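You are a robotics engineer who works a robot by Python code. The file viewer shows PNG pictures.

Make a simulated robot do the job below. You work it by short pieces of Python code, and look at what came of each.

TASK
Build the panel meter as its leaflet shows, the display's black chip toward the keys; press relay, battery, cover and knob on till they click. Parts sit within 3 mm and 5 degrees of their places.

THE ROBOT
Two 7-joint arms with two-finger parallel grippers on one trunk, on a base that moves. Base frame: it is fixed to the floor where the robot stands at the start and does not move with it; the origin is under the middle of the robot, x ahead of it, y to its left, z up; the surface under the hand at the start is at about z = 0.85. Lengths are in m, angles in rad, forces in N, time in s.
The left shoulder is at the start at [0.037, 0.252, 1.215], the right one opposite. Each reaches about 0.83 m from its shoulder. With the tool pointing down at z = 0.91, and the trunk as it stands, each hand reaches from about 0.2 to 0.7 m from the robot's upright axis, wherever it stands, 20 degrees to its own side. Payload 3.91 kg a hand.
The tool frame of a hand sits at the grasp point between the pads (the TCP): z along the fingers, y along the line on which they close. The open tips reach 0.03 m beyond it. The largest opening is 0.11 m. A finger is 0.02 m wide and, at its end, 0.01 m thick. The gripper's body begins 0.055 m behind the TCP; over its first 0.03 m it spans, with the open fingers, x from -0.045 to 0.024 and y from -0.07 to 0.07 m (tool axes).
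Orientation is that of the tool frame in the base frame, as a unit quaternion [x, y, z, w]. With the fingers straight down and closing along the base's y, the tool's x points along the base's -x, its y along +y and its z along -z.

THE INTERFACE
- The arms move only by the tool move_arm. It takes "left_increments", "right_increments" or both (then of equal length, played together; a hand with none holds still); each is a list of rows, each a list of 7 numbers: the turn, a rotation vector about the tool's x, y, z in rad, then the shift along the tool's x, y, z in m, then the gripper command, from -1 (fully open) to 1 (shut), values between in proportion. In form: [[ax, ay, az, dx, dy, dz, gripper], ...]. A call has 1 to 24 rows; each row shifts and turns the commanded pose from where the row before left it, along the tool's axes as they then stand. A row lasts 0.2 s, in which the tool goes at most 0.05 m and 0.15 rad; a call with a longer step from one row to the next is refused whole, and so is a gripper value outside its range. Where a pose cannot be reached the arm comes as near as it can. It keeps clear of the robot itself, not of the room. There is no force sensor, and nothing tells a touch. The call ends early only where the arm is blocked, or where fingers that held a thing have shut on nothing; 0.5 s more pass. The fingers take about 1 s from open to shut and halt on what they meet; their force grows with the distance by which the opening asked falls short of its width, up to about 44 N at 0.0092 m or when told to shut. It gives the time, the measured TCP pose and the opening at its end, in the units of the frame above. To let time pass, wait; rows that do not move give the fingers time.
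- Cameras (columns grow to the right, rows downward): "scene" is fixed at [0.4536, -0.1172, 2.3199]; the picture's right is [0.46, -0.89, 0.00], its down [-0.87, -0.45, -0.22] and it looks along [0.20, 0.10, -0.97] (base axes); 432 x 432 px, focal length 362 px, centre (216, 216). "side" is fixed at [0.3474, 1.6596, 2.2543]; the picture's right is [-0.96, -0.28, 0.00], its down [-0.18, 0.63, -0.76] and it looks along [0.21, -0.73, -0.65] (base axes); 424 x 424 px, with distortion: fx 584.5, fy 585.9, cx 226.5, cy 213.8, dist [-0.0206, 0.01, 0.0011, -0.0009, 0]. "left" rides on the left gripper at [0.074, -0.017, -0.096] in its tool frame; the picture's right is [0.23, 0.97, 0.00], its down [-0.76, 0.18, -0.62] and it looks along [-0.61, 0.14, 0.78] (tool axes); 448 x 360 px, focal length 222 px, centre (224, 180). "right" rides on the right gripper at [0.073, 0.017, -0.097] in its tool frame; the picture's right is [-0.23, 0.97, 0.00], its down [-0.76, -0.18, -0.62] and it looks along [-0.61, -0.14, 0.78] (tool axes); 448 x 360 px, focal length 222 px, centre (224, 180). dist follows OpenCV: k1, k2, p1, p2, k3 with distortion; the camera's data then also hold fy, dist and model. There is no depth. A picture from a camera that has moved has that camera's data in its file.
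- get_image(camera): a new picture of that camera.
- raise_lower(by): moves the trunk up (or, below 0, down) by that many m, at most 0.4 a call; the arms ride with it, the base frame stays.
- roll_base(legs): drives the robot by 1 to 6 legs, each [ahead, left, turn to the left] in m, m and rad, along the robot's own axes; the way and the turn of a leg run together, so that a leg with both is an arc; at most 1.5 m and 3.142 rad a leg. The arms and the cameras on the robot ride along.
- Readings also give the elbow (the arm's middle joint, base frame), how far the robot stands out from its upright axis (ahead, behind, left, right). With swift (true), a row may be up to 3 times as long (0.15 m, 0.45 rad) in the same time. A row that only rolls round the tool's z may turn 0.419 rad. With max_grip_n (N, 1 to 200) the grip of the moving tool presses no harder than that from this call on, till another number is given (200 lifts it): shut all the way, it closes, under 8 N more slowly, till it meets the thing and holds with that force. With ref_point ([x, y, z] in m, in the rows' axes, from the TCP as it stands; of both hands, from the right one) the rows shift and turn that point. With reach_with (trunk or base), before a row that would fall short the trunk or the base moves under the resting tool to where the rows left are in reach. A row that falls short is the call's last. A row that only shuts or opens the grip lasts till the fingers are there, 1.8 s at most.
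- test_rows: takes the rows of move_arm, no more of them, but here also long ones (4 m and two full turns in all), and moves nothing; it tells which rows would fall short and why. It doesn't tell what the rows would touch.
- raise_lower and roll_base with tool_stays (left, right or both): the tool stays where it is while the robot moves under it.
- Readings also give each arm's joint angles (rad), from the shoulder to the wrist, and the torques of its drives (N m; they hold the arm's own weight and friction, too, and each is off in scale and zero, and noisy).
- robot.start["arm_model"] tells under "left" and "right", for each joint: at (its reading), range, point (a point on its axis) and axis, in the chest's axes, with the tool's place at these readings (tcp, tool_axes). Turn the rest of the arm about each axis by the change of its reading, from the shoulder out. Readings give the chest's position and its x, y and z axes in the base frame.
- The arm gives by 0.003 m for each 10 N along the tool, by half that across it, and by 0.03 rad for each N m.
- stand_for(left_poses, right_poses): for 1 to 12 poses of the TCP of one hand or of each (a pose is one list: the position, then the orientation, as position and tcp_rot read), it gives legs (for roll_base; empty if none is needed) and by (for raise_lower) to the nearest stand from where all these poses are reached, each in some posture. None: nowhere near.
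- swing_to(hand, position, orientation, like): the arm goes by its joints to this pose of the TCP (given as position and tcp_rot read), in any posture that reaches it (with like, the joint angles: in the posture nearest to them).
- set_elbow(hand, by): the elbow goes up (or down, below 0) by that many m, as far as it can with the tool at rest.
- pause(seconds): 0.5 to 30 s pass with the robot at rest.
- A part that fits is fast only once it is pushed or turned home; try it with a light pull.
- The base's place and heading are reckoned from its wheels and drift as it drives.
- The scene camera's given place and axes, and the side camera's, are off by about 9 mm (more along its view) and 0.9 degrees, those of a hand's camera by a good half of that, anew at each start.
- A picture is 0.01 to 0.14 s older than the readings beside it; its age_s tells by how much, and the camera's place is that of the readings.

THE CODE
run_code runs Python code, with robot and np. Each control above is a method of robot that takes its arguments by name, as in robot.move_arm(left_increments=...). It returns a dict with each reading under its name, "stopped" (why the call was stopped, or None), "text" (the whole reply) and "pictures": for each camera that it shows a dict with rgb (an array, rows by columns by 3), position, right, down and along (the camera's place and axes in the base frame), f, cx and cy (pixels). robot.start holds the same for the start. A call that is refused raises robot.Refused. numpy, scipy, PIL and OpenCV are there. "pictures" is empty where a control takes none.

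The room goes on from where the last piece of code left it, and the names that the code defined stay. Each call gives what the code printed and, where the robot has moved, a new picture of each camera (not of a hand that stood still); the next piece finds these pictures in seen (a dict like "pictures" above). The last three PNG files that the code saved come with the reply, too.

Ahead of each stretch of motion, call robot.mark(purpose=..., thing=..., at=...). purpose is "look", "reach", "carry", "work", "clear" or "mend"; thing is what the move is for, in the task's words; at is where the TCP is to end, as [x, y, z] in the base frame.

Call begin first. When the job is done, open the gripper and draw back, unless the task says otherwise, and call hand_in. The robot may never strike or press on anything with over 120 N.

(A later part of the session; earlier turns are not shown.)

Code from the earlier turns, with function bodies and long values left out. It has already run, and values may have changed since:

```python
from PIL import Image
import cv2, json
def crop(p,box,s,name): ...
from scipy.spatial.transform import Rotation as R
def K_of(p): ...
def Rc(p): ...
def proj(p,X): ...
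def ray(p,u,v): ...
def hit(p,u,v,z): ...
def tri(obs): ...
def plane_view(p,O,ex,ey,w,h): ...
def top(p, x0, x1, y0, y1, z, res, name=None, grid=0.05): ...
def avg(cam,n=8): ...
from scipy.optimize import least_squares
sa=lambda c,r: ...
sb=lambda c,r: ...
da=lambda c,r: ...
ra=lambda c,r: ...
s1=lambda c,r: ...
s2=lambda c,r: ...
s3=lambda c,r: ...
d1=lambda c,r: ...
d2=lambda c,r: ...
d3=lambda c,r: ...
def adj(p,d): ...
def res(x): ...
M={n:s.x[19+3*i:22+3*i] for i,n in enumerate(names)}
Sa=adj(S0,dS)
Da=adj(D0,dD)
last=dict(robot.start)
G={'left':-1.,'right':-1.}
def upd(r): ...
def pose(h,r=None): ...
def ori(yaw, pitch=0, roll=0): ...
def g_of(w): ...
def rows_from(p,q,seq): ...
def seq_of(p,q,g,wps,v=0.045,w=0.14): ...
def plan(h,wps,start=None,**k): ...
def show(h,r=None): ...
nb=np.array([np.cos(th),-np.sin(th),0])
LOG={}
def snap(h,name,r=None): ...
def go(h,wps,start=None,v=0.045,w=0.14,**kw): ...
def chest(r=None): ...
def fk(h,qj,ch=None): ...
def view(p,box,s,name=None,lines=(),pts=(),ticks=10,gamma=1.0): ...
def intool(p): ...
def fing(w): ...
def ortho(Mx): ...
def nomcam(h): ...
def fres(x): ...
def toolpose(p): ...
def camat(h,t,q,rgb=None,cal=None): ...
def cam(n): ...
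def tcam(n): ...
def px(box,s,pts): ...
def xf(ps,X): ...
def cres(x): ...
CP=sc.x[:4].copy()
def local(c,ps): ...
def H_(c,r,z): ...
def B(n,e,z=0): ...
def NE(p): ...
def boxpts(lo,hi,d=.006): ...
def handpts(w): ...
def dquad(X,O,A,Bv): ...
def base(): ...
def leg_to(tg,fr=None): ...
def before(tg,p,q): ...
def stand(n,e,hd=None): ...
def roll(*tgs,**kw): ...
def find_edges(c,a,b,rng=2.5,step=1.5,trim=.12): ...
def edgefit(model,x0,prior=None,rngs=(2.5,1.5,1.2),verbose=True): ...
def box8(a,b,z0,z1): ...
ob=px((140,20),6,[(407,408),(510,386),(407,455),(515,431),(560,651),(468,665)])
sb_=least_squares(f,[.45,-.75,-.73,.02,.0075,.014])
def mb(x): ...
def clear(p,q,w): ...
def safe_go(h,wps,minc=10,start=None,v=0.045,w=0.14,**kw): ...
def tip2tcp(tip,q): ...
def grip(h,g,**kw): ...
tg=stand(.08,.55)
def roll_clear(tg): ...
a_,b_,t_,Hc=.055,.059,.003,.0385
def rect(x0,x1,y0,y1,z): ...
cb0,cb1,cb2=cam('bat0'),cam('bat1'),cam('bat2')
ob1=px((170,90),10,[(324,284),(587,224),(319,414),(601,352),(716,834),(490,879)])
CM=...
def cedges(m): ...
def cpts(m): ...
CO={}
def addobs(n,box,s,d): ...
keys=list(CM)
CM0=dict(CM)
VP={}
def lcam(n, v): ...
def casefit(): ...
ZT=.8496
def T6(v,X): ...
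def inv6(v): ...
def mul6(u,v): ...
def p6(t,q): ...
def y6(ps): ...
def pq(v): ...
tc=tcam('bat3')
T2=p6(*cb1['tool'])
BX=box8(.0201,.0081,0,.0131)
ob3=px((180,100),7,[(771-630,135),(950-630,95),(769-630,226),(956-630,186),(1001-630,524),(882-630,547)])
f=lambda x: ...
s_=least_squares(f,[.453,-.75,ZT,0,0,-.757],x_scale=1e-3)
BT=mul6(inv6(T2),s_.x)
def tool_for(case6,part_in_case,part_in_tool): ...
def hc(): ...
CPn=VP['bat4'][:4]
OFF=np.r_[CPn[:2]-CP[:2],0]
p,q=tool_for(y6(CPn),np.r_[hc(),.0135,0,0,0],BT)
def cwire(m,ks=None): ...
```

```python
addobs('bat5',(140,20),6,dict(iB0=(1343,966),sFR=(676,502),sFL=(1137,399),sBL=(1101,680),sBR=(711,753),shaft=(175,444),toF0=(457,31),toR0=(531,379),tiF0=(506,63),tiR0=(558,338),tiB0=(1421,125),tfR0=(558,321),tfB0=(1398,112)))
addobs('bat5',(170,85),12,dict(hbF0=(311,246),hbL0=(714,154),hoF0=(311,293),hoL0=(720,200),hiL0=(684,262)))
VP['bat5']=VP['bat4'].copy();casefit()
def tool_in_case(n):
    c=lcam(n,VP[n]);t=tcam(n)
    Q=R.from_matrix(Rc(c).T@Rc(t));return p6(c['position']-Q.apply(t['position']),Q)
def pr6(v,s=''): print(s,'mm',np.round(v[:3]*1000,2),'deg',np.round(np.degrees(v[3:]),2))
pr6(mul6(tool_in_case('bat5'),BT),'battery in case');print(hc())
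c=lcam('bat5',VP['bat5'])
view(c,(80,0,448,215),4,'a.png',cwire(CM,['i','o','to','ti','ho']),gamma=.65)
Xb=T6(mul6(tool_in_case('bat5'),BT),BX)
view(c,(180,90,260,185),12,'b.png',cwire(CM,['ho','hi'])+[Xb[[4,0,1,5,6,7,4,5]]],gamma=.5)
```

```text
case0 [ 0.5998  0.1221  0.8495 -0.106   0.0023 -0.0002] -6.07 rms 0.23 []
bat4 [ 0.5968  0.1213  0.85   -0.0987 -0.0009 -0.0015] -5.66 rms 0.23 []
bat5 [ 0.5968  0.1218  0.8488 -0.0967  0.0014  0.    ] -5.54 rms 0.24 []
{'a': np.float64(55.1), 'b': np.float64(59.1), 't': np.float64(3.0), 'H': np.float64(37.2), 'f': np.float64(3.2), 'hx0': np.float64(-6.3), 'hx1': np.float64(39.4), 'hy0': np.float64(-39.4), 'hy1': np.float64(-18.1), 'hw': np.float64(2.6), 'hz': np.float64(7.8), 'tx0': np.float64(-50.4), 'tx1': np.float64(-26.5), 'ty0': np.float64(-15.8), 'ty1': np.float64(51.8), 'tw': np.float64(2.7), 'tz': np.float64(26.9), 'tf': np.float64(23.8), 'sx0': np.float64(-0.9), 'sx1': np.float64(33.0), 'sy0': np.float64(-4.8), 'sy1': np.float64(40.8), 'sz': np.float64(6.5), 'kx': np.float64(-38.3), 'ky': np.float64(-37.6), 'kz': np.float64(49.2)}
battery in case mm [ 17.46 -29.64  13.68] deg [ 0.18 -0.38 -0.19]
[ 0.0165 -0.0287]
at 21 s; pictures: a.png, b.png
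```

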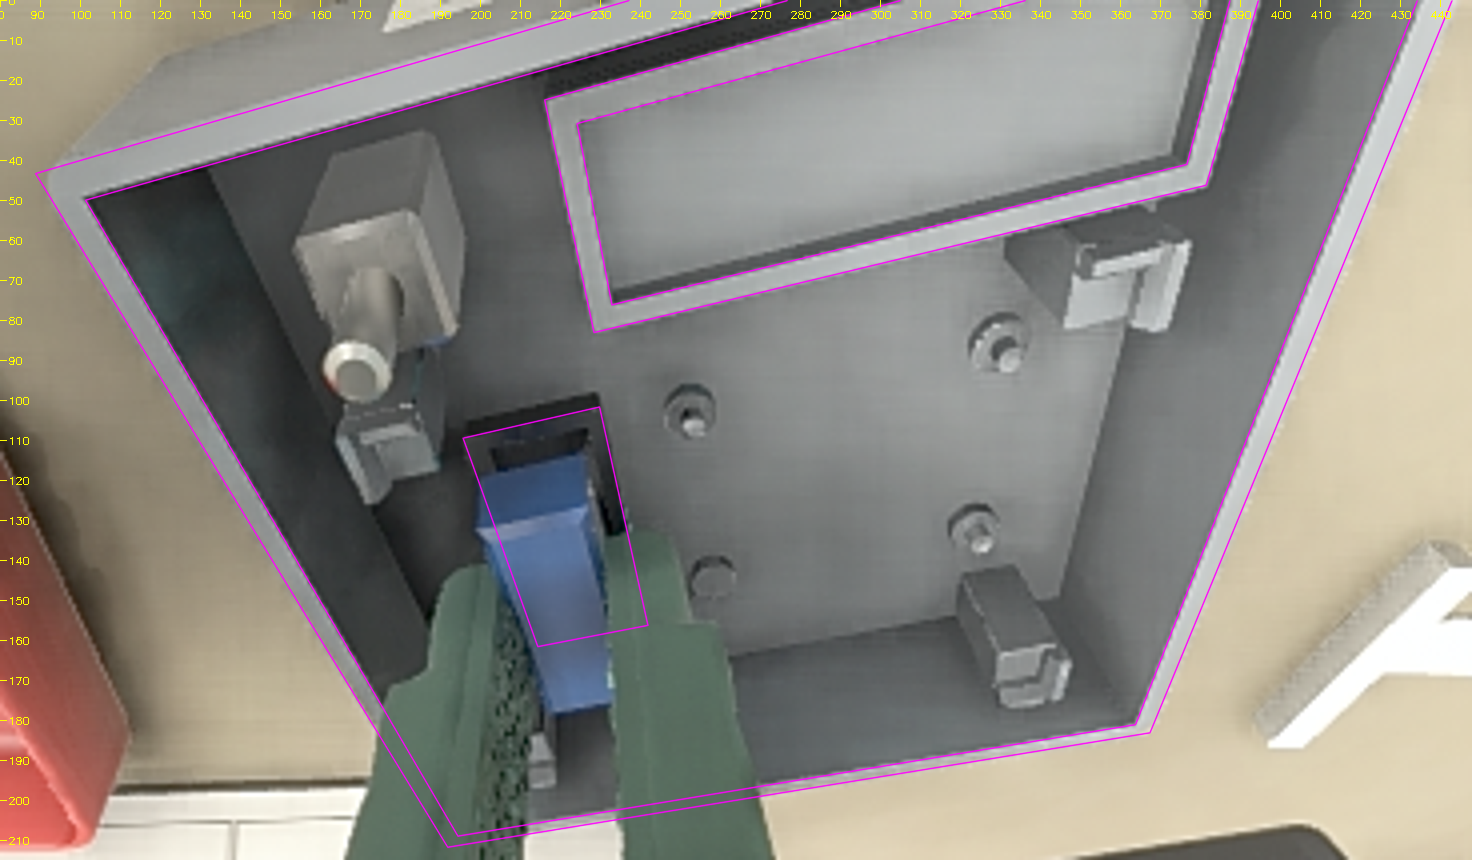

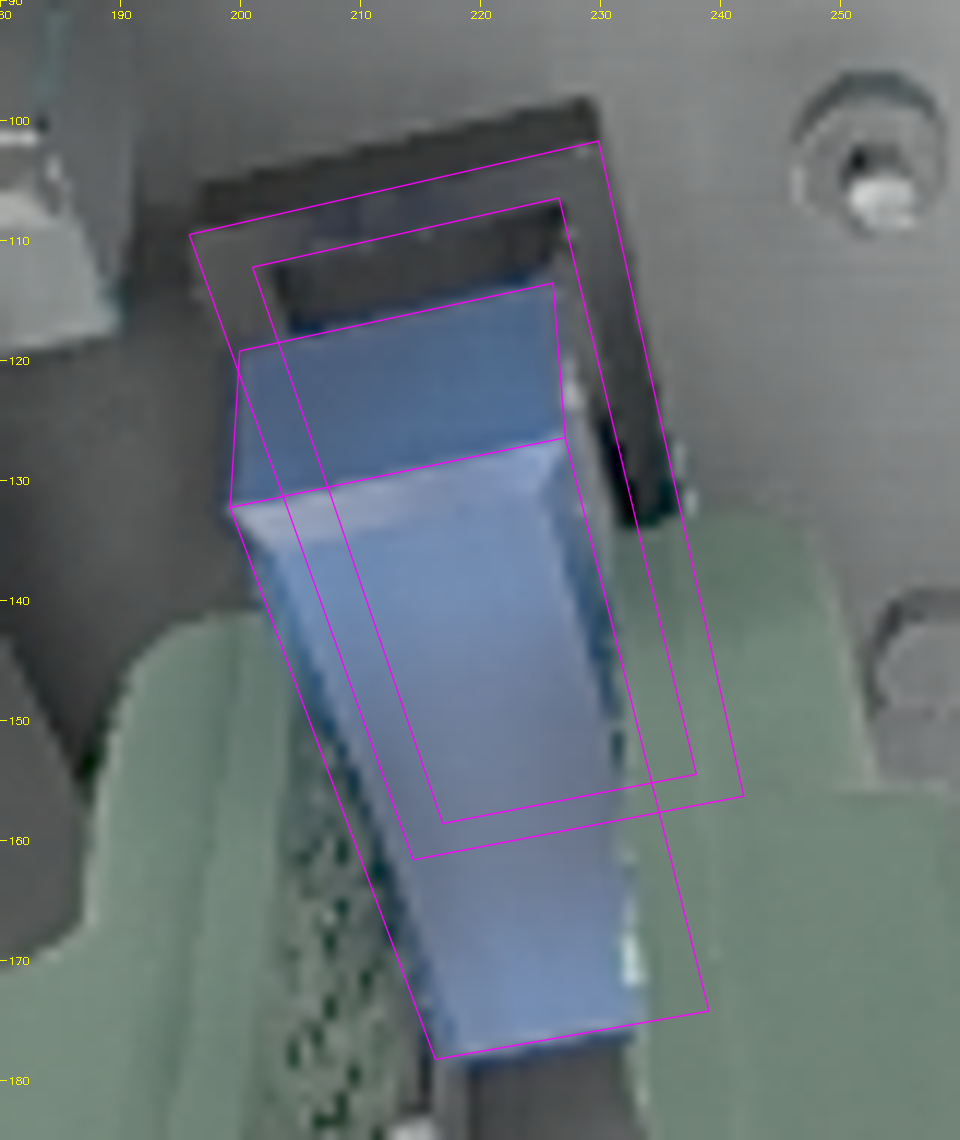

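```python
def rel(h,ds,yaw=None,rot=None,g=None,about=None,**kw):
    # ds: successive shifts in mm in the case axes; rot: rotvec deg in case axes applied in the first row (about point 'about' in tool frame)
    p,q=pose(h);Q=R.from_euler('z',CPn[3] if yaw is None else yaw);seq=[];p0,q0=p.copy(),q
    g=G[h] if g is None else g
    for i,d in enumerate(ds):
        p=p+Q.apply(np.array(d,float)/1000)
        if i==0 and rot is not None:
            q2=R.from_rotvec(Q.apply(np.radians(rot)))*q;ab=np.array([0,0,.03] if about is None else about);p=p+q.apply(ab)-q2.apply(ab);q=q2
        seq.append((p,q,g))
    r=upd(robot.move_arm(**{h+'_increments':rows_from(p0,q0,seq)},**kw));G[h]=g;show(h)
    print(' stopped',r['stopped'],'moved mm',Q.inv().apply(pose(h)[0]-p0)*1000,'asked',Q.inv().apply(p-p0)*1000)
def jac(h,qj):
    p0,q0,_=fk(h,qj);J=[]
    for i in range(7):
        d=np.array(qj,float);d[i]+=1e-5;p1,q1,_=fk(h,d);J.append(np.r_[p1-p0,(q1*q0.inv()).as_rotvec()]/1e-5)
    return np.array(J).T
r=robot.get_image(camera='right');print(r.keys())
robot.mark(purpose='carry',thing='battery',at=(pose('right')[0]+[-.001,.001,-.007]).tolist())
rel('right',[(-.95,.95,-2),(0,0,-2.5),(0,0,-2.3)])
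snap('right','bat6')
c=local(cam('bat6'),VP['bat5'][:4])
view(c,(180,90,260,185),12,'b.png',gamma=.5)
```

```text
dict_keys(['stopped', 'text', 'taken', 'pictures'])
right [0.6057 0.0917 0.8927] ypr [-4.9811 10.4664 -0.3497] w 0.0145 q [1.712, 0.915, -1.81, 2.007, -1.97, 1.171, -2.258] tau [14.16, 0.56, 7.01, 1.58, -0.21, -0.11, -0.2] elb [0.3353, -0.0825, 1.1708]
 stopped None moved mm [-1.3932 -0.1378 -7.2   ] asked [-0.95  0.95 -6.8 ]
at 22 s; pictures: scene, right, side, b.png
```

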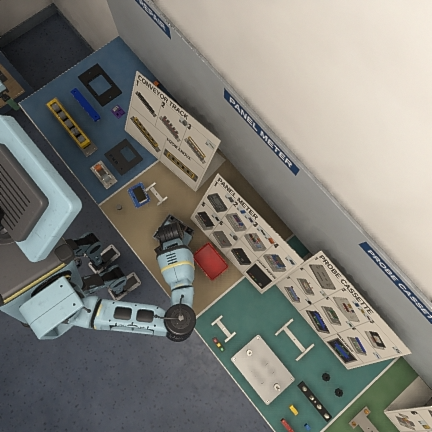

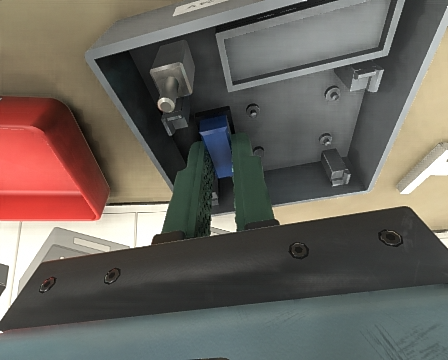

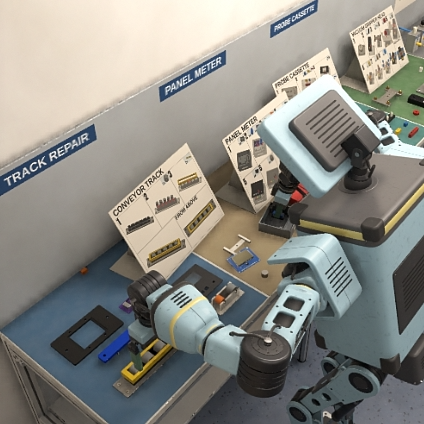

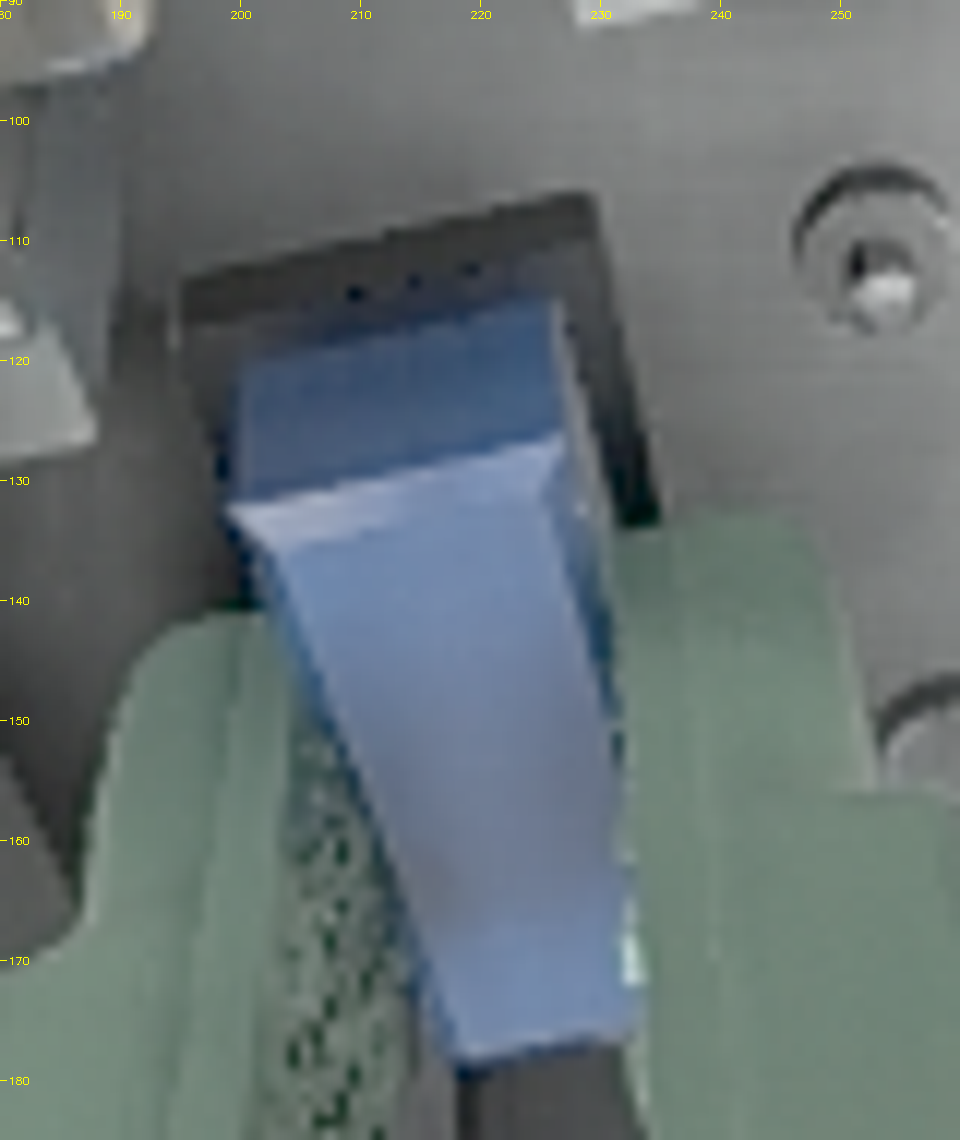

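```python
def handmask(n,extra=()):
    t=tcam(n);w=LOG[n]['w'];m=np.zeros((360,448),np.uint8)
    bs=[boxpts([-.0105,s*(w/2-.0005),.012],[.0105,s*(w/2+.011),.031],1) for s in(1,-1)]+[boxpts([-.0105,s*(w/2-.0005),-.055],[.0105,s*(w/2+.021),.017],1) for s in(1,-1)]+[boxpts([-.024,-.075,-.075],[.024,.075,-.054],1)]+list(extra)
    for b in bs: cv2.fillConvexPoly(m,cv2.convexHull(np.round(proj(t,b)).astype(np.int32)),1)
    m=cv2.dilate(m,np.ones((9,9),np.uint8));m[:4]=1;m[-100:]=1;m[:,:4]=1;m[:,-4:]=1;return m
def vis_segs(c,a,b,mask,minpx=8):
    fs=np.linspace(.04,.96,60);X=a+np.outer(fs,b-a);uv=proj(c,X)
    ok=[0<=u<448 and 0<=v<360 and not mask[int(v),int(u)] for u,v in uv]+[False];out=[];i0=None
    for i,o in enumerate(ok):
        if o and i0 is None: i0=i
        if not o and i0 is not None:
            if np.linalg.norm(uv[i-1]-uv[i0])>minpx: out.append((X[i0],X[i-1]))
            i0=None
    return out
DEF='iF iL iR iB toF toB toR toL tiB'.split()
def track(n,v0,names=DEF,extra=(),img=None,rngs=(2.5,1.5,1.2),more=()):
    v0=np.r_[v0[:4],0,0];E=cedges(CM);mask=handmask(n,extra);c=lcam(n,v0)
    segs=[s for e in [E[k] for k in names]+list(more) for s in vis_segs(c,*e,mask)]
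    def model(v):
        c=lcam(n,v);return [(c,a,b) for a,b in segs]
    v=edgefit(model,v0,lambda v:[(v[2]-ZT)/.001,v[4]/.003,v[5]/.003],rngs=rngs);VP[n]=v
    if img: view(lcam(n,v),(0,0,448,250),3.2,img,[np.array(s) for s in segs],ticks=20,gamma=.7)
    print(n,'case',v[:3],np.degrees(v[3:]).round(2));return v
ex=[T6(BT,box8(.021,.009,0,.015))]
for n in('bat5','bat6'):
    track(n,VP['bat5'],extra=ex);pr6(mul6(tool_in_case(n),BT),n)
robot.mark(purpose='work',thing='battery',at=(pose('right')[0]+[0,0,-.004]).tolist())
rel('right',[(0,0,-2.5)]*4+[(0,0,0)])
snap('right','bat7');track('bat7',VP['bat6'],extra=ex,img='a.png');pr6(mul6(tool_in_case('bat7'),BT))
view(cam('bat7'),(180,90,260,185),12,'b.png',gamma=.5)
```

```text
edge res [(25, -0.3, 0.15), (25, -0.27, 0.09), (25, 0.07, 0.12), (25, 0.27, 0.17), (25, 0.24, 0.09), (25, -0.12, 0.13), (25, -0.12, 0.11), (20, 0.16, 0.11), (25, -0.09, 0.04)]
bat5 case [0.5968 0.1214 0.8491] [-5.74 -0.1  -0.08]
bat5 mm [ 17.71 -29.51  13.65] deg [ 0.01 -0.47  0.01]
edge res [(25, -0.34, 0.18), (25, -0.25, 0.05), (25, 0.06, 0.14), (25, 0.32, 0.15), (25, 0.23, 0.09), (25, -0.18, 0.12), (25, -0.09, 0.08), (25, 0.15, 0.08), (25, -0.11, 0.04)]
bat6 case [0.5966 0.1212 0.8491] [-5.77 -0.09 -0.13]
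bat6 mm [ 16.86 -28.78   6.64] deg [-0.03 -0.48  0.05]
right [0.606  0.0912 0.891 ] ypr [-5.0953 10.3523 -0.3443] w 0.0145 q [1.705, 0.911, -1.808, 1.995, -1.967, 1.168, -2.267] tau [8.58, -0.43, 3.27, 1.58, -0.21, -0.49, -0.24] elb [0.3379, -0.0789, 1.1714]
 stopped None moved mm [ 0.3478 -0.468  -1.7   ] asked [  0.   0. -10.]
edge res [(25, -0.38, 0.18), (25, -0.24, 0.07), (25, 0.05, 0.13), (25, 0.34, 0.15), (25, 0.27, 0.11), (25, -0.18, 0.14), (25, -0.1, 0.12), (25, 0.14, 0.1), (25, -0.13, 0.15)]
bat7 case [0.596  0.1212 0.8494] [-5.82 -0.09 -0.13]
 mm [ 17.13 -28.95   4.27] deg [ 0.08 -0.3   0.07]
at 23 s; pictures: scene, side, a.png, b.png
```

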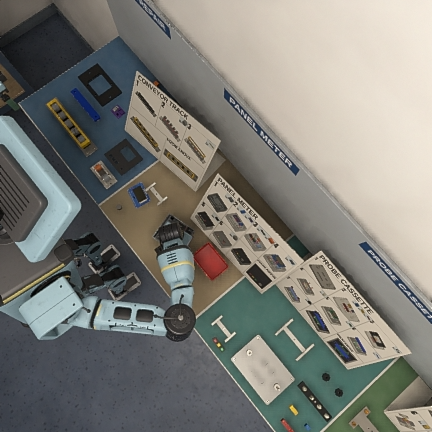

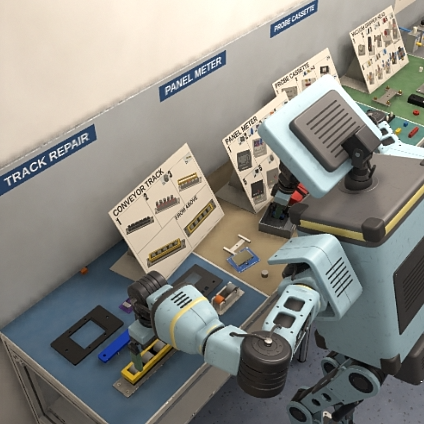

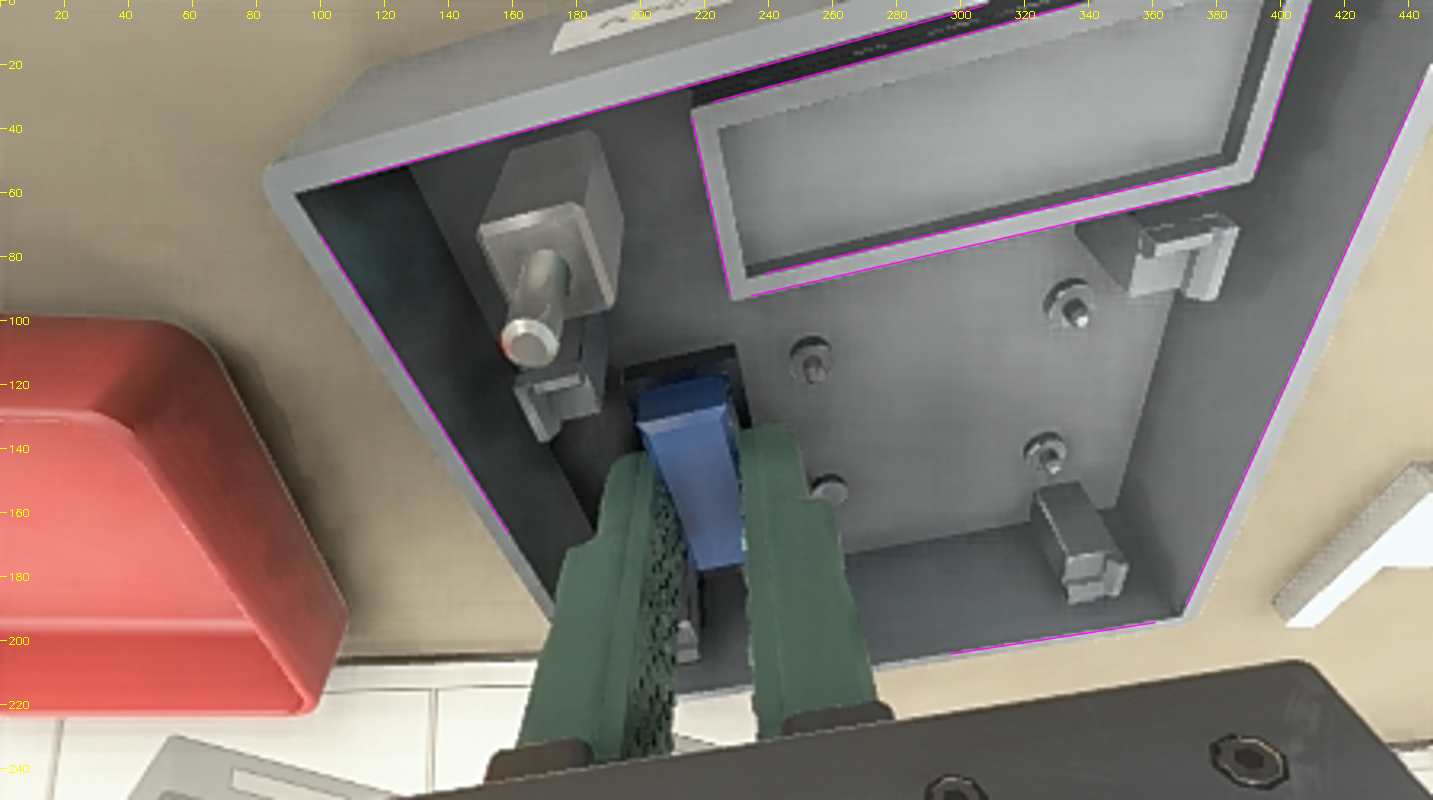

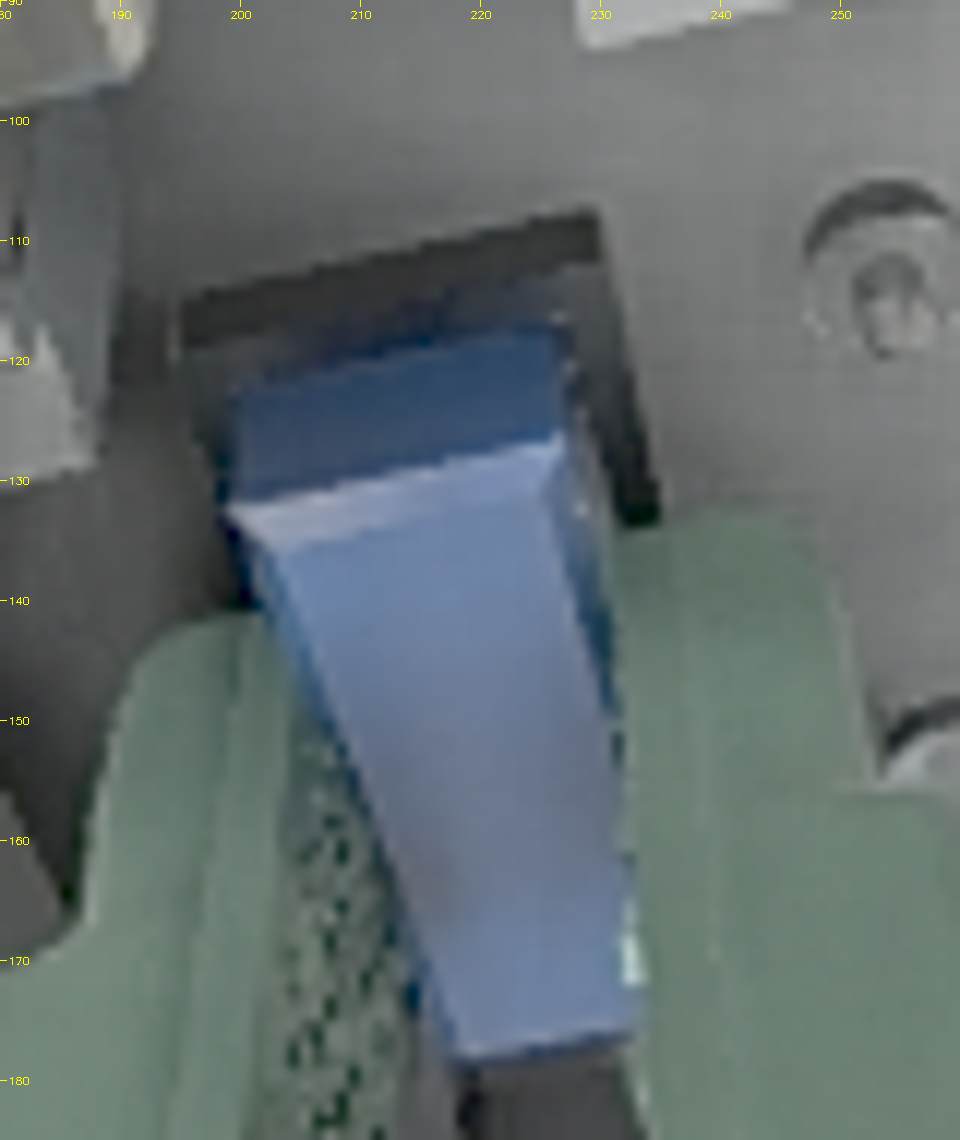

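```python
rel('right',[(0,0,-2.5)]*2+[(0,0,0)])
snap('right','bat8');track('bat8',VP['bat7'],extra=ex);pr6(mul6(tool_in_case('bat8'),BT))
Image.fromarray(np.hstack([view(cam(n),(185,95,255,185),10,gamma=.5) for n in('bat7','bat8')])).save('b.png')
```

```text
right [0.6059 0.0913 0.8909] ypr [-5.0951 10.4663 -0.3392] w 0.0145 q [1.703, 0.909, -1.808, 1.995, -1.972, 1.166, -2.265] tau [4.36, -0.89, 0.69, 1.33, -0.14, -0.61, -0.13] elb [0.3378, -0.0794, 1.1721]
 stopped None moved mm [-0.1094  0.0897 -0.1   ] asked [ 0.  0. -5.]
edge res [(25, -0.36, 0.18), (25, -0.25, 0.08), (25, 0.06, 0.12), (25, 0.33, 0.13), (25, 0.26, 0.1), (25, -0.18, 0.12), (25, -0.11, 0.11), (25, 0.13, 0.05), (25, -0.1, 0.12)]
bat8 case [0.5965 0.1207 0.8495] [-5.81 -0.13 -0.15]
 mm [ 17.18 -28.96   4.19] deg [ 0.02 -0.53  0.07]
at 24 s; pictures: scene, side, b.png
```

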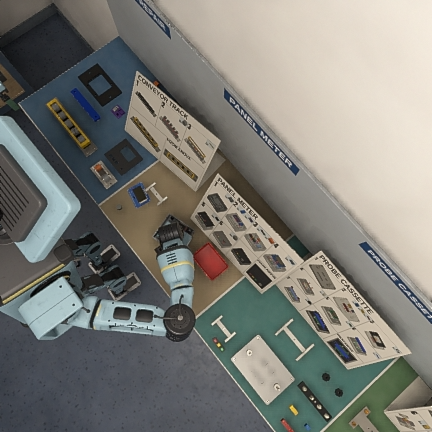

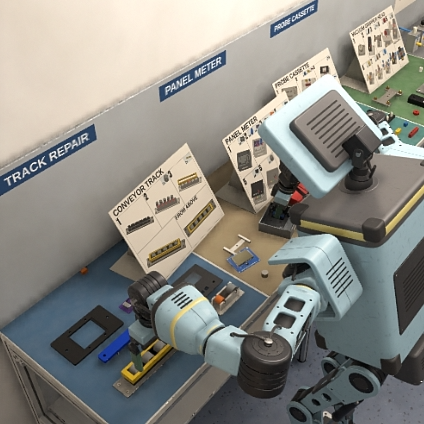

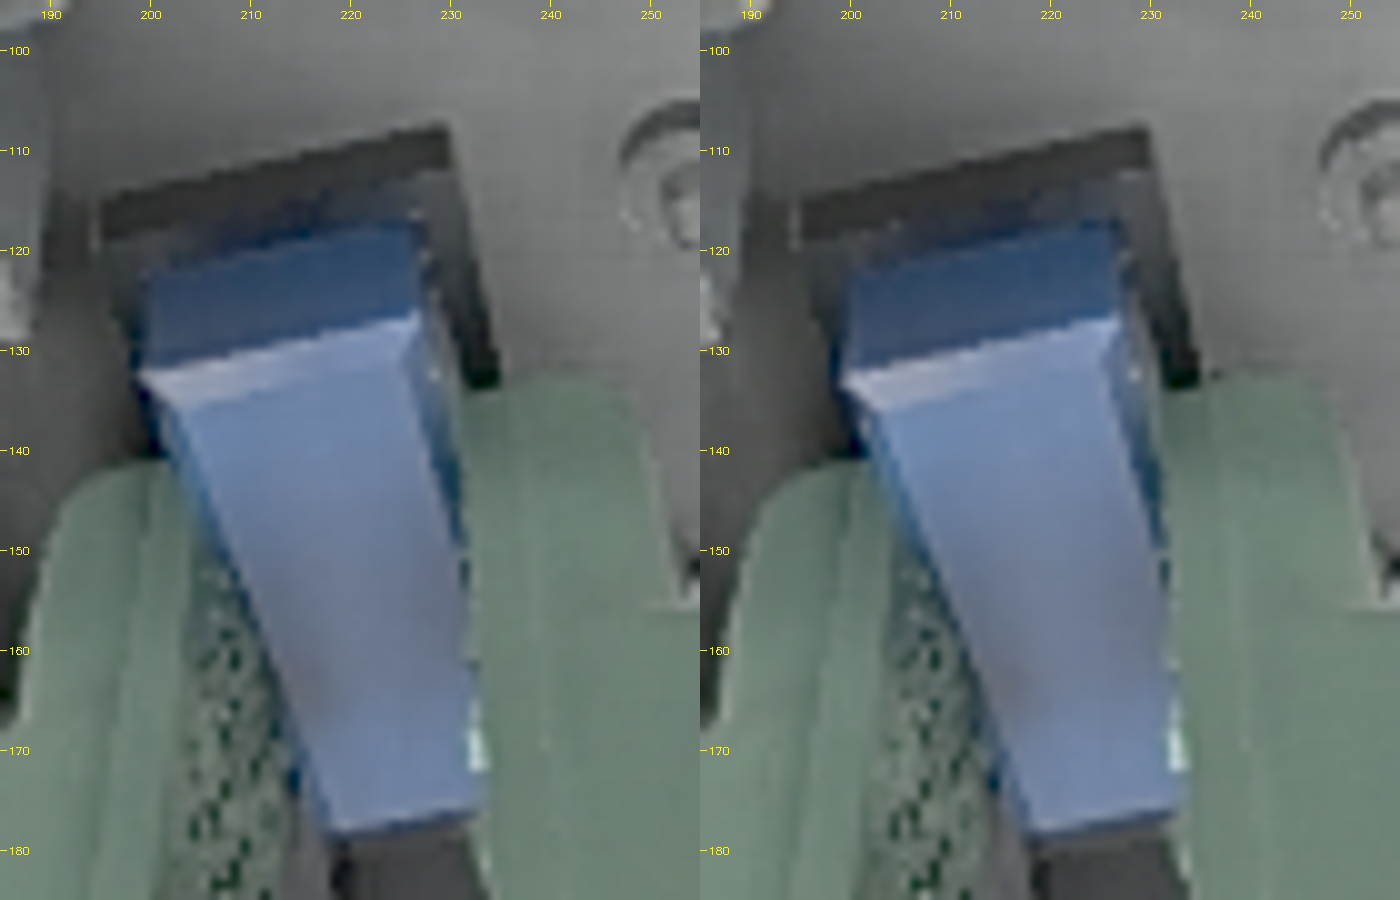

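```python
rel('right',[(0,0,4.5)]*2)
snap('right','bat9');track('bat9',VP['bat7'],extra=ex);pr6(mul6(tool_in_case('bat9'),BT))
if last['right_joint torques'][0]<14:
    rel('right',[(0,0,2.5)]*2)
    snap('right','bat10');track('bat10',VP['bat7'],extra=ex);pr6(mul6(tool_in_case('bat10'),BT))
Image.fromarray(np.hstack([view(cam(n),(185,95,255,185),10,gamma=.5) for n in('bat9','bat10') if n in LOG])).save('b.png')
```

```text
right [0.606  0.0913 0.891 ] ypr [-5.0951 10.4663 -0.3392] w 0.0145 q [1.705, 0.913, -1.806, 2.002, -1.974, 1.169, -2.262] tau [11.82, -0.15, 5.32, 1.96, -0.18, -0.27, -0.25] elb [0.3374, -0.0828, 1.1699]
 stopped None moved mm [0.0995 0.0098 0.1   ] asked [0. 0. 9.]
edge res [(25, -0.36, 0.19), (25, -0.23, 0.08), (25, 0.07, 0.13), (25, 0.33, 0.14), (25, 0.25, 0.11), (25, -0.18, 0.11), (25, -0.12, 0.1), (25, 0.12, 0.09), (25, -0.12, 0.13)]
bat9 case [0.5965 0.1207 0.8496] [-5.81 -0.13 -0.13]
 mm [ 17.19 -28.97   4.18] deg [ 0.01 -0.5   0.07]
right [0.6052 0.0915 0.8919] ypr [-5.1056 10.4714 -0.4532] w 0.0145 q [1.707, 0.915, -1.805, 2.005, -1.976, 1.173, -2.258] tau [16.03, 0.98, 8.45, 2.44, -0.2, -0.06, -0.12] elb [0.3345, -0.0809, 1.17]
 stopped None moved mm [-0.8158  0.1203  0.9   ] asked [0. 0. 5.]
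edge res [(25, -0.37, 0.2), (25, -0.23, 0.07), (25, -0.01, 0.11), (25, 0.24, 0.16), (25, 0.26, 0.13), (25, -0.18, 0.14), (25, 0.03, 0.1), (25, 0.2, 0.06), (25, -0.09, 0.16)]
bat10 case [0.5957 0.1212 0.8502] [-5.81  0.07  0.07]
 mm [ 17.24 -28.99   4.4 ] deg [ 0.08 -0.29  0.05]
at 25 s; pictures: scene, side, b.png
```

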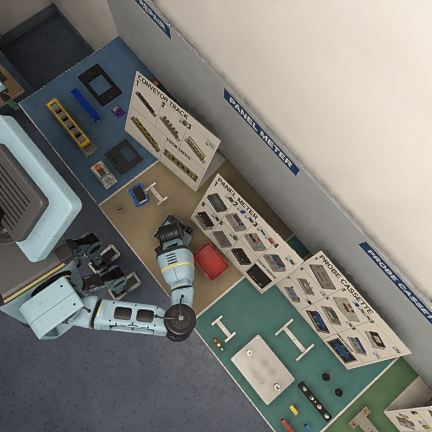

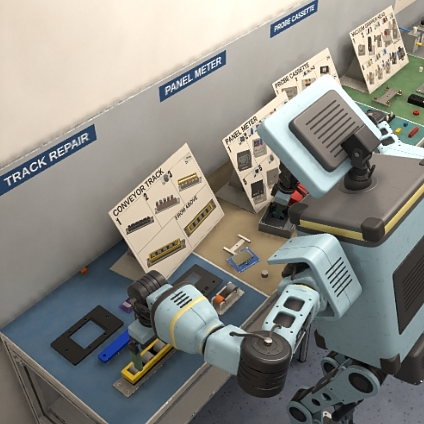

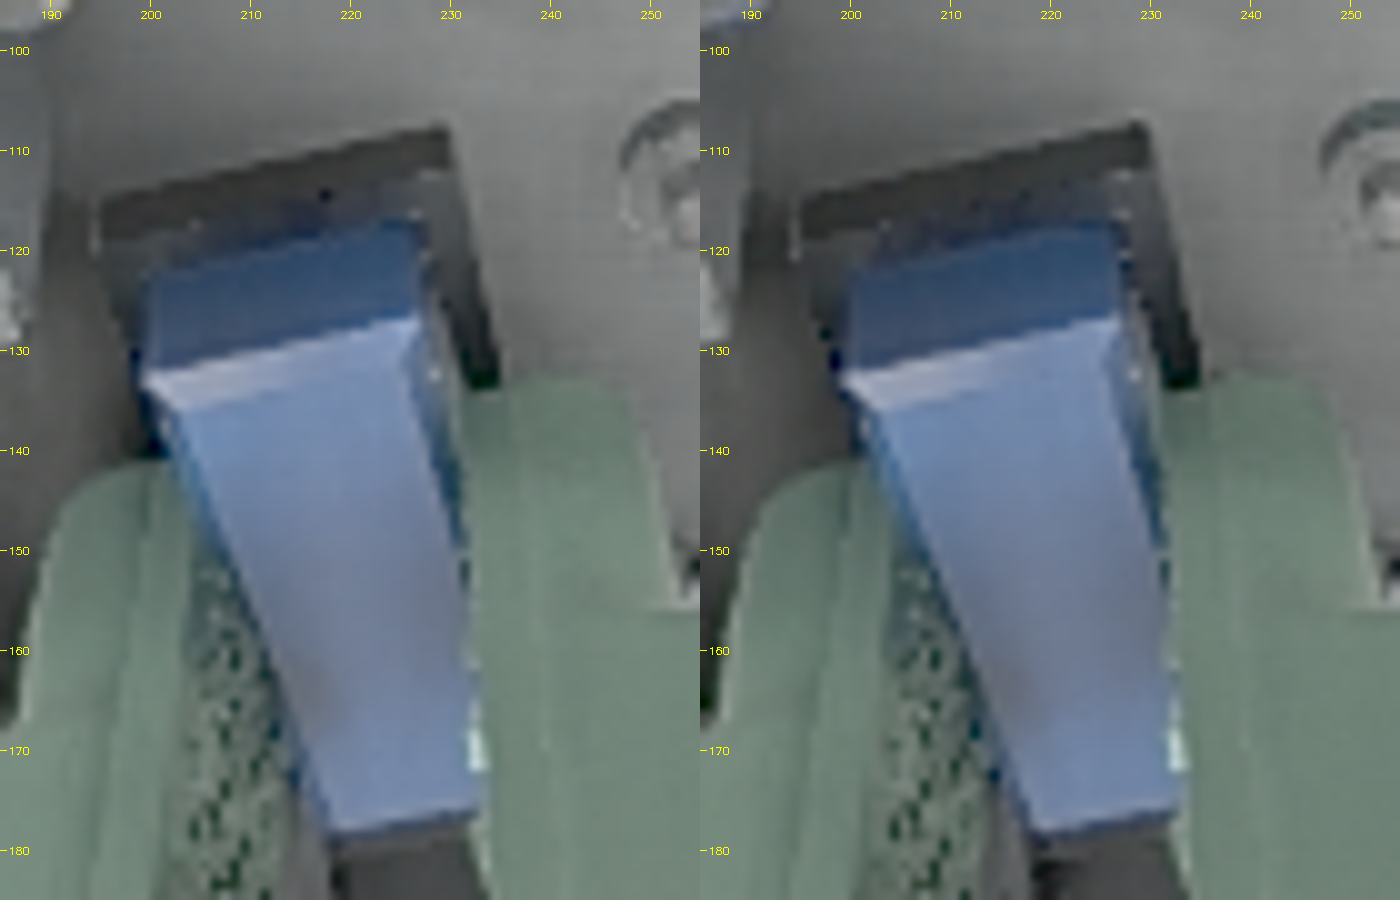

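```python
def flow(n1,n2,pts,win=15):
    g=[cv2.cvtColor(LOG[n]['rgb'],cv2.COLOR_RGB2GRAY) for n in(n1,n2)];p0=np.array(pts,np.float32).reshape(-1,1,2)
    p1,st,e=cv2.calcOpticalFlowPyrLK(g[0],g[1],p0,None,winSize=(win,win),maxLevel=2);return (p1-p0).reshape(-1,2).round(2)
print(flow('bat9','bat10',[(98,221),(60,103),(404,194),(84,56),(93,60),(229,92),(393,55),(371,192)]))
print(toolpose(LOG['bat9'])[0],toolpose(LOG['bat10'])[0])
```

```text
[[ 0.69 -1.2 ]
 [ 0.21 -2.32]
 [-0.25 -1.08]
 [ 0.43 -0.14]
 [ 0.18 -1.02]
 [ 0.24 -0.68]
 [-0.47 -1.  ]
 [ 0.27 -0.39]]
[0.6059 0.0916 0.8908] [0.6056 0.0917 0.8921]
at 25 s; pictures: none, as the robot has not moved
```

```python
def track(n,v0,names=DEF,extra=(),img=None,rngs=(2.5,1.5,1.2),more=(),sz=.001,st=.003,verbose=True):
    v0=np.r_[v0[:4],0,0];E=cedges(CM);mask=handmask(n,extra);c=lcam(n,v0)
    segs=[s for e in [E[k] for k in names]+list(more) for s in vis_segs(c,*e,mask)]
    def model(v):
        c=lcam(n,v);return [(c,a,b) for a,b in segs]
    v=edgefit(model,v0,lambda v:[(v[2]-ZT)/sz,v[4]/st,v[5]/st],rngs=rngs,verbose=verbose);VP[n]=v
    if img: view(lcam(n,v),(0,0,448,250),3.2,img,[np.array(s) for s in segs],ticks=20,gamma=.7)
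    print(n,'case',v[:3],np.degrees(v[3:]).round(2));return v
for n in('bat6','bat8','bat9','bat10'):
    track(n,VP['bat7'],names=DEF+['oR','hbF'],extra=ex,sz=.1,st=.3,verbose=False);pr6(mul6(tool_in_case(n),BT))
c=lcam('bat9',VP['bat9']);E=cedges(CM)
for k in('hbF','oR','iR','iF','toR','toL','iL'):
    o=[]
    for n in('bat6','bat8','bat9','bat10'):
        c['rgb']=LOG[n]['rgb'];a,b=E[k];ua,ub=proj(c,[a,b]);d=(ub-ua)/np.linalg.norm(ub-ua);o.append(np.median((find_edges(c,a,b,4.5)-ua)@[-d[1],d[0]]).round(2))
    print(k,o)
```

```text
bat6 case [0.5966 0.1213 0.8491] [-5.73 -0.02 -0.09]
 mm [ 16.8  -28.81   6.54] deg [ 0.04 -0.43  0.  ]
bat8 case [0.5965 0.1206 0.8496] [-5.8  -0.21 -0.21]
 mm [ 17.22 -28.96   4.27] deg [-0.05 -0.59  0.06]
bat9 case [0.5966 0.1206 0.8496] [-5.8  -0.22 -0.19]
 mm [ 17.22 -28.97   4.27] deg [-0.07 -0.57  0.07]
bat10 case [0.5955 0.1217 0.8502] [-5.78  0.31  0.19]
 mm [ 17.16 -28.99   4.11] deg [ 0.31 -0.15  0.02]
hbF [np.float64(-1.2), np.float64(0.5), np.float64(0.5), np.float64(0.3)]
oR [np.float64(2.4), np.float64(-0.1), np.float64(-0.1), np.float64(0.4)]
iR [np.float64(2.4), np.float64(0.1), np.float64(0.1), np.float64(0.5)]
iF [np.float64(-1.55), np.float64(-0.3), np.float64(-0.5), np.float64(-1.55)]
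toR [np.float64(-0.2), np.float64(-0.1), np.float64(-0.0), np.float64(0.3)]
toL [np.float64(4.4), np.float64(0.2), np.float64(0.2), np.float64(1.1)]
iL [np.float64(3.6), np.float64(-0.2), np.float64(-0.2), np.float64(0.5)]
at 25 s; pictures: none, as the robot has not moved
```

```python
top(Sa,.92,1.02,.56,.68,.853,.00015,'a.png',.02);top(Da,.92,1.02,.56,.68,.853,.00015,'b.png',.02)
tg=stand(.15,.89)
qa=ori(-14,0);pa=np.array([*M['board'][:2],.972])-.015*nb+[0,.008,0]
p1,q1=before(tg,pa,qa);print(p1,NE(p1))
p,q=pose('right')
robot.mark(purpose='clear',thing='battery',at=(p+[0,0,.075]).tolist())
upd(robot.move_arm(right_increments=rows_from(p,q,[(p-[0,0,.0014],q,1),(p-[0,0,.0014],q,g_of(.022))])));G['right']=g_of(.022);show('right')
assert last['right_gripper_width']>.019
p,q=pose('right')
safe_go('right',[(p+[0,0,.03],q,None,.015),(p+[0,0,.075],q)])
snap('right','bat11')
robot.mark(purpose='reach',thing='circuit board',at=pa.tolist())
safe_go('right',[(p1,q1,g_of(.04))])
view(cam('bat11'),(130,0,370,200),5,'c.png',gamma=.7)
roll_clear(tg)
```

```text
[0.7613 0.3462 0.972 ] [0.569 0.613]
right [0.6072 0.0922 0.8903] ypr [-5.1156 10.0204 -0.5877] w 0.0218 q [1.707, 0.908, -1.806, 2.0, -1.972, 1.18, -2.26] tau [14.76, -0.04, 7.66, 1.62, -0.45, -0.2, -0.19] elb [0.3372, -0.0786, 1.1719]
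min clearance 64 | every row is in reach
right [0.6045 0.0904 0.9659] ypr [-5.2501 10.1451 -0.8005] w 0.0218 q [1.85, 0.951, -1.747, 2.079, -1.82, 1.3, -2.283] tau [14.11, -1.07, 7.89, 1.36, -0.22, -0.05, -0.23] elb [0.3273, -0.0837, 1.2057]
 err mm [-2.7 -1.8  0.6] deg [-0.2232 -0.105  -0.133 ] t 27.3
min clearance 83 | every row is in reach
right [0.7606 0.3477 0.9725] ypr [-13.8955  -0.1691   0.441 ] w 0.0395 q [1.806, 0.002, -1.649, 1.272, -1.602, 1.473, -2.021] tau [20.4, -1.51, 7.6, 0.71, -0.21, -0.21, -0.16] elb [0.5422, 0.129, 1.1904]
 err mm [-0.7231  1.4741  0.5   ] deg [0.4688 0.0576 0.1747] t 29.3
roll clearance {'left': 403, 'right': 34}
at 29 s; pictures: scene, right, side, a.png, b.png, c.png
```

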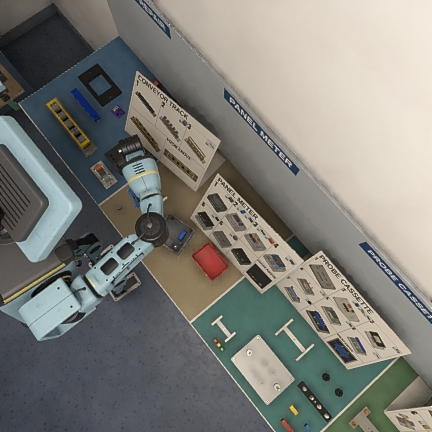

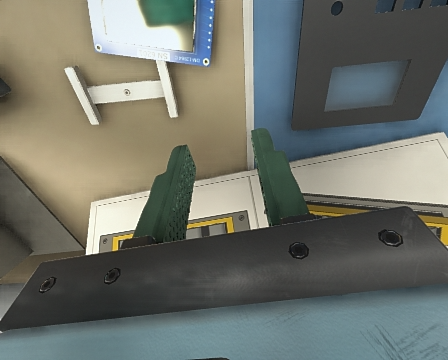

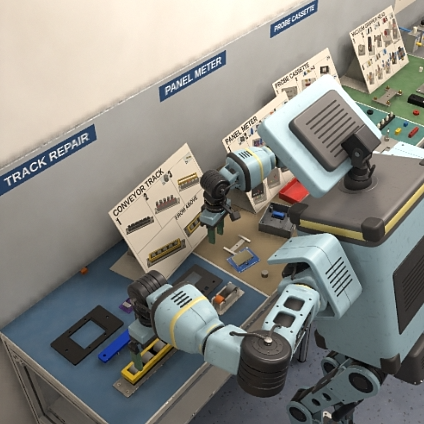

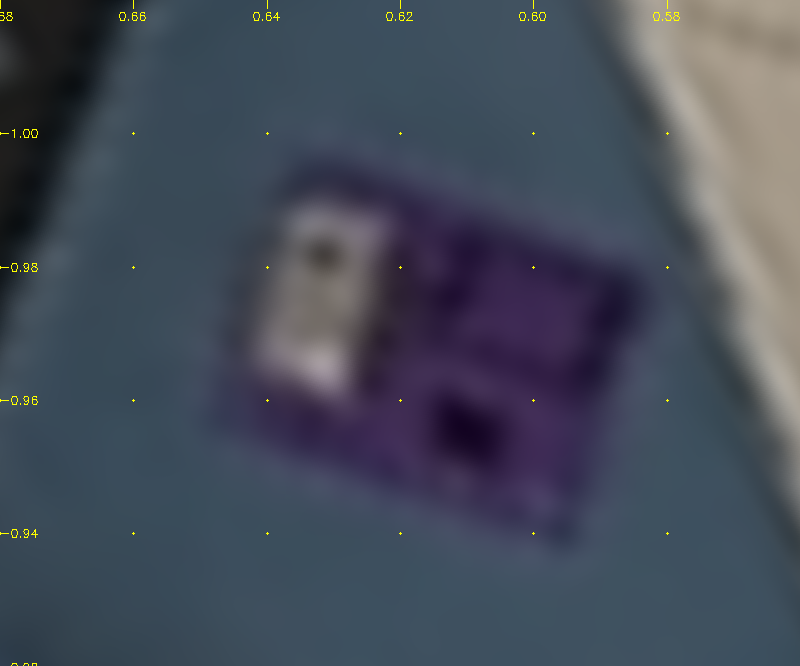

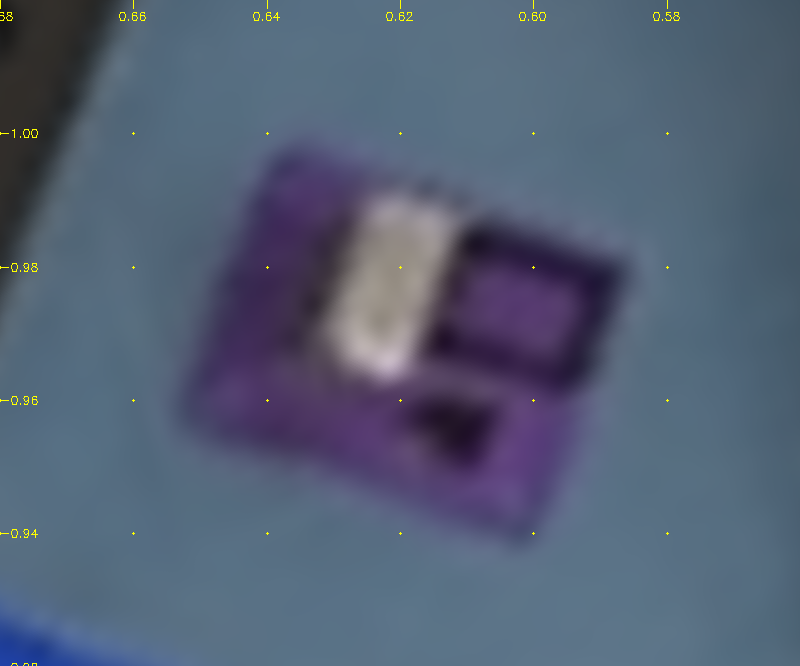

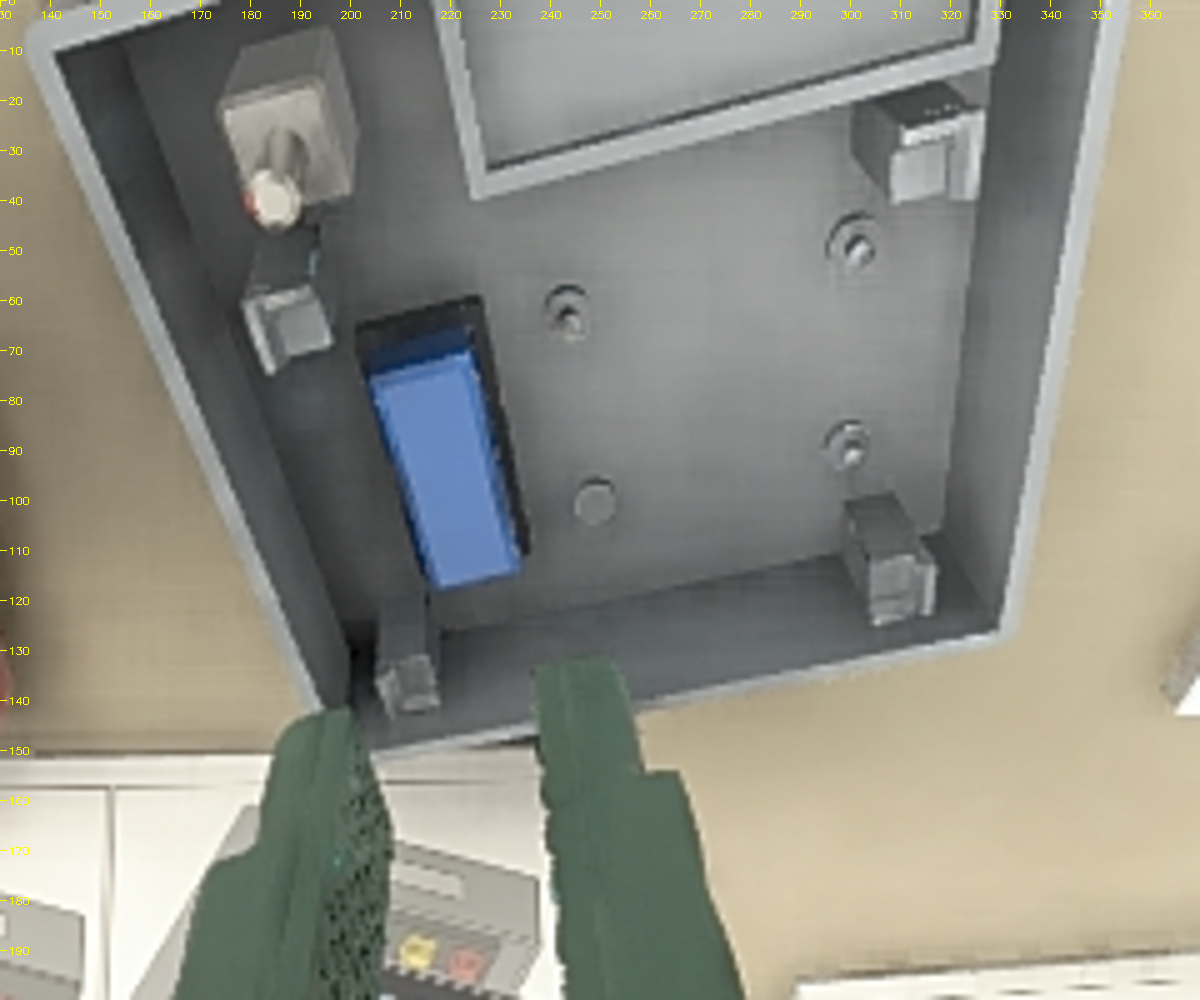

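```python
snap('right','cov0');c=cam('cov0')
view(c,(0,0,448,250),3.2,'a.png',[np.array([M['CTR'],M['CLR'],M['CLL']])+OFF],pts=[M['Hscrew']+OFF],ticks=20)
view(c,(280,0,448,140),8,'b.png',gamma=.6)
view(c,(55,0,225,135),8,'c.png',gamma=1.3)
```

```text
at 29 s; pictures: a.png, b.png, c.png
```

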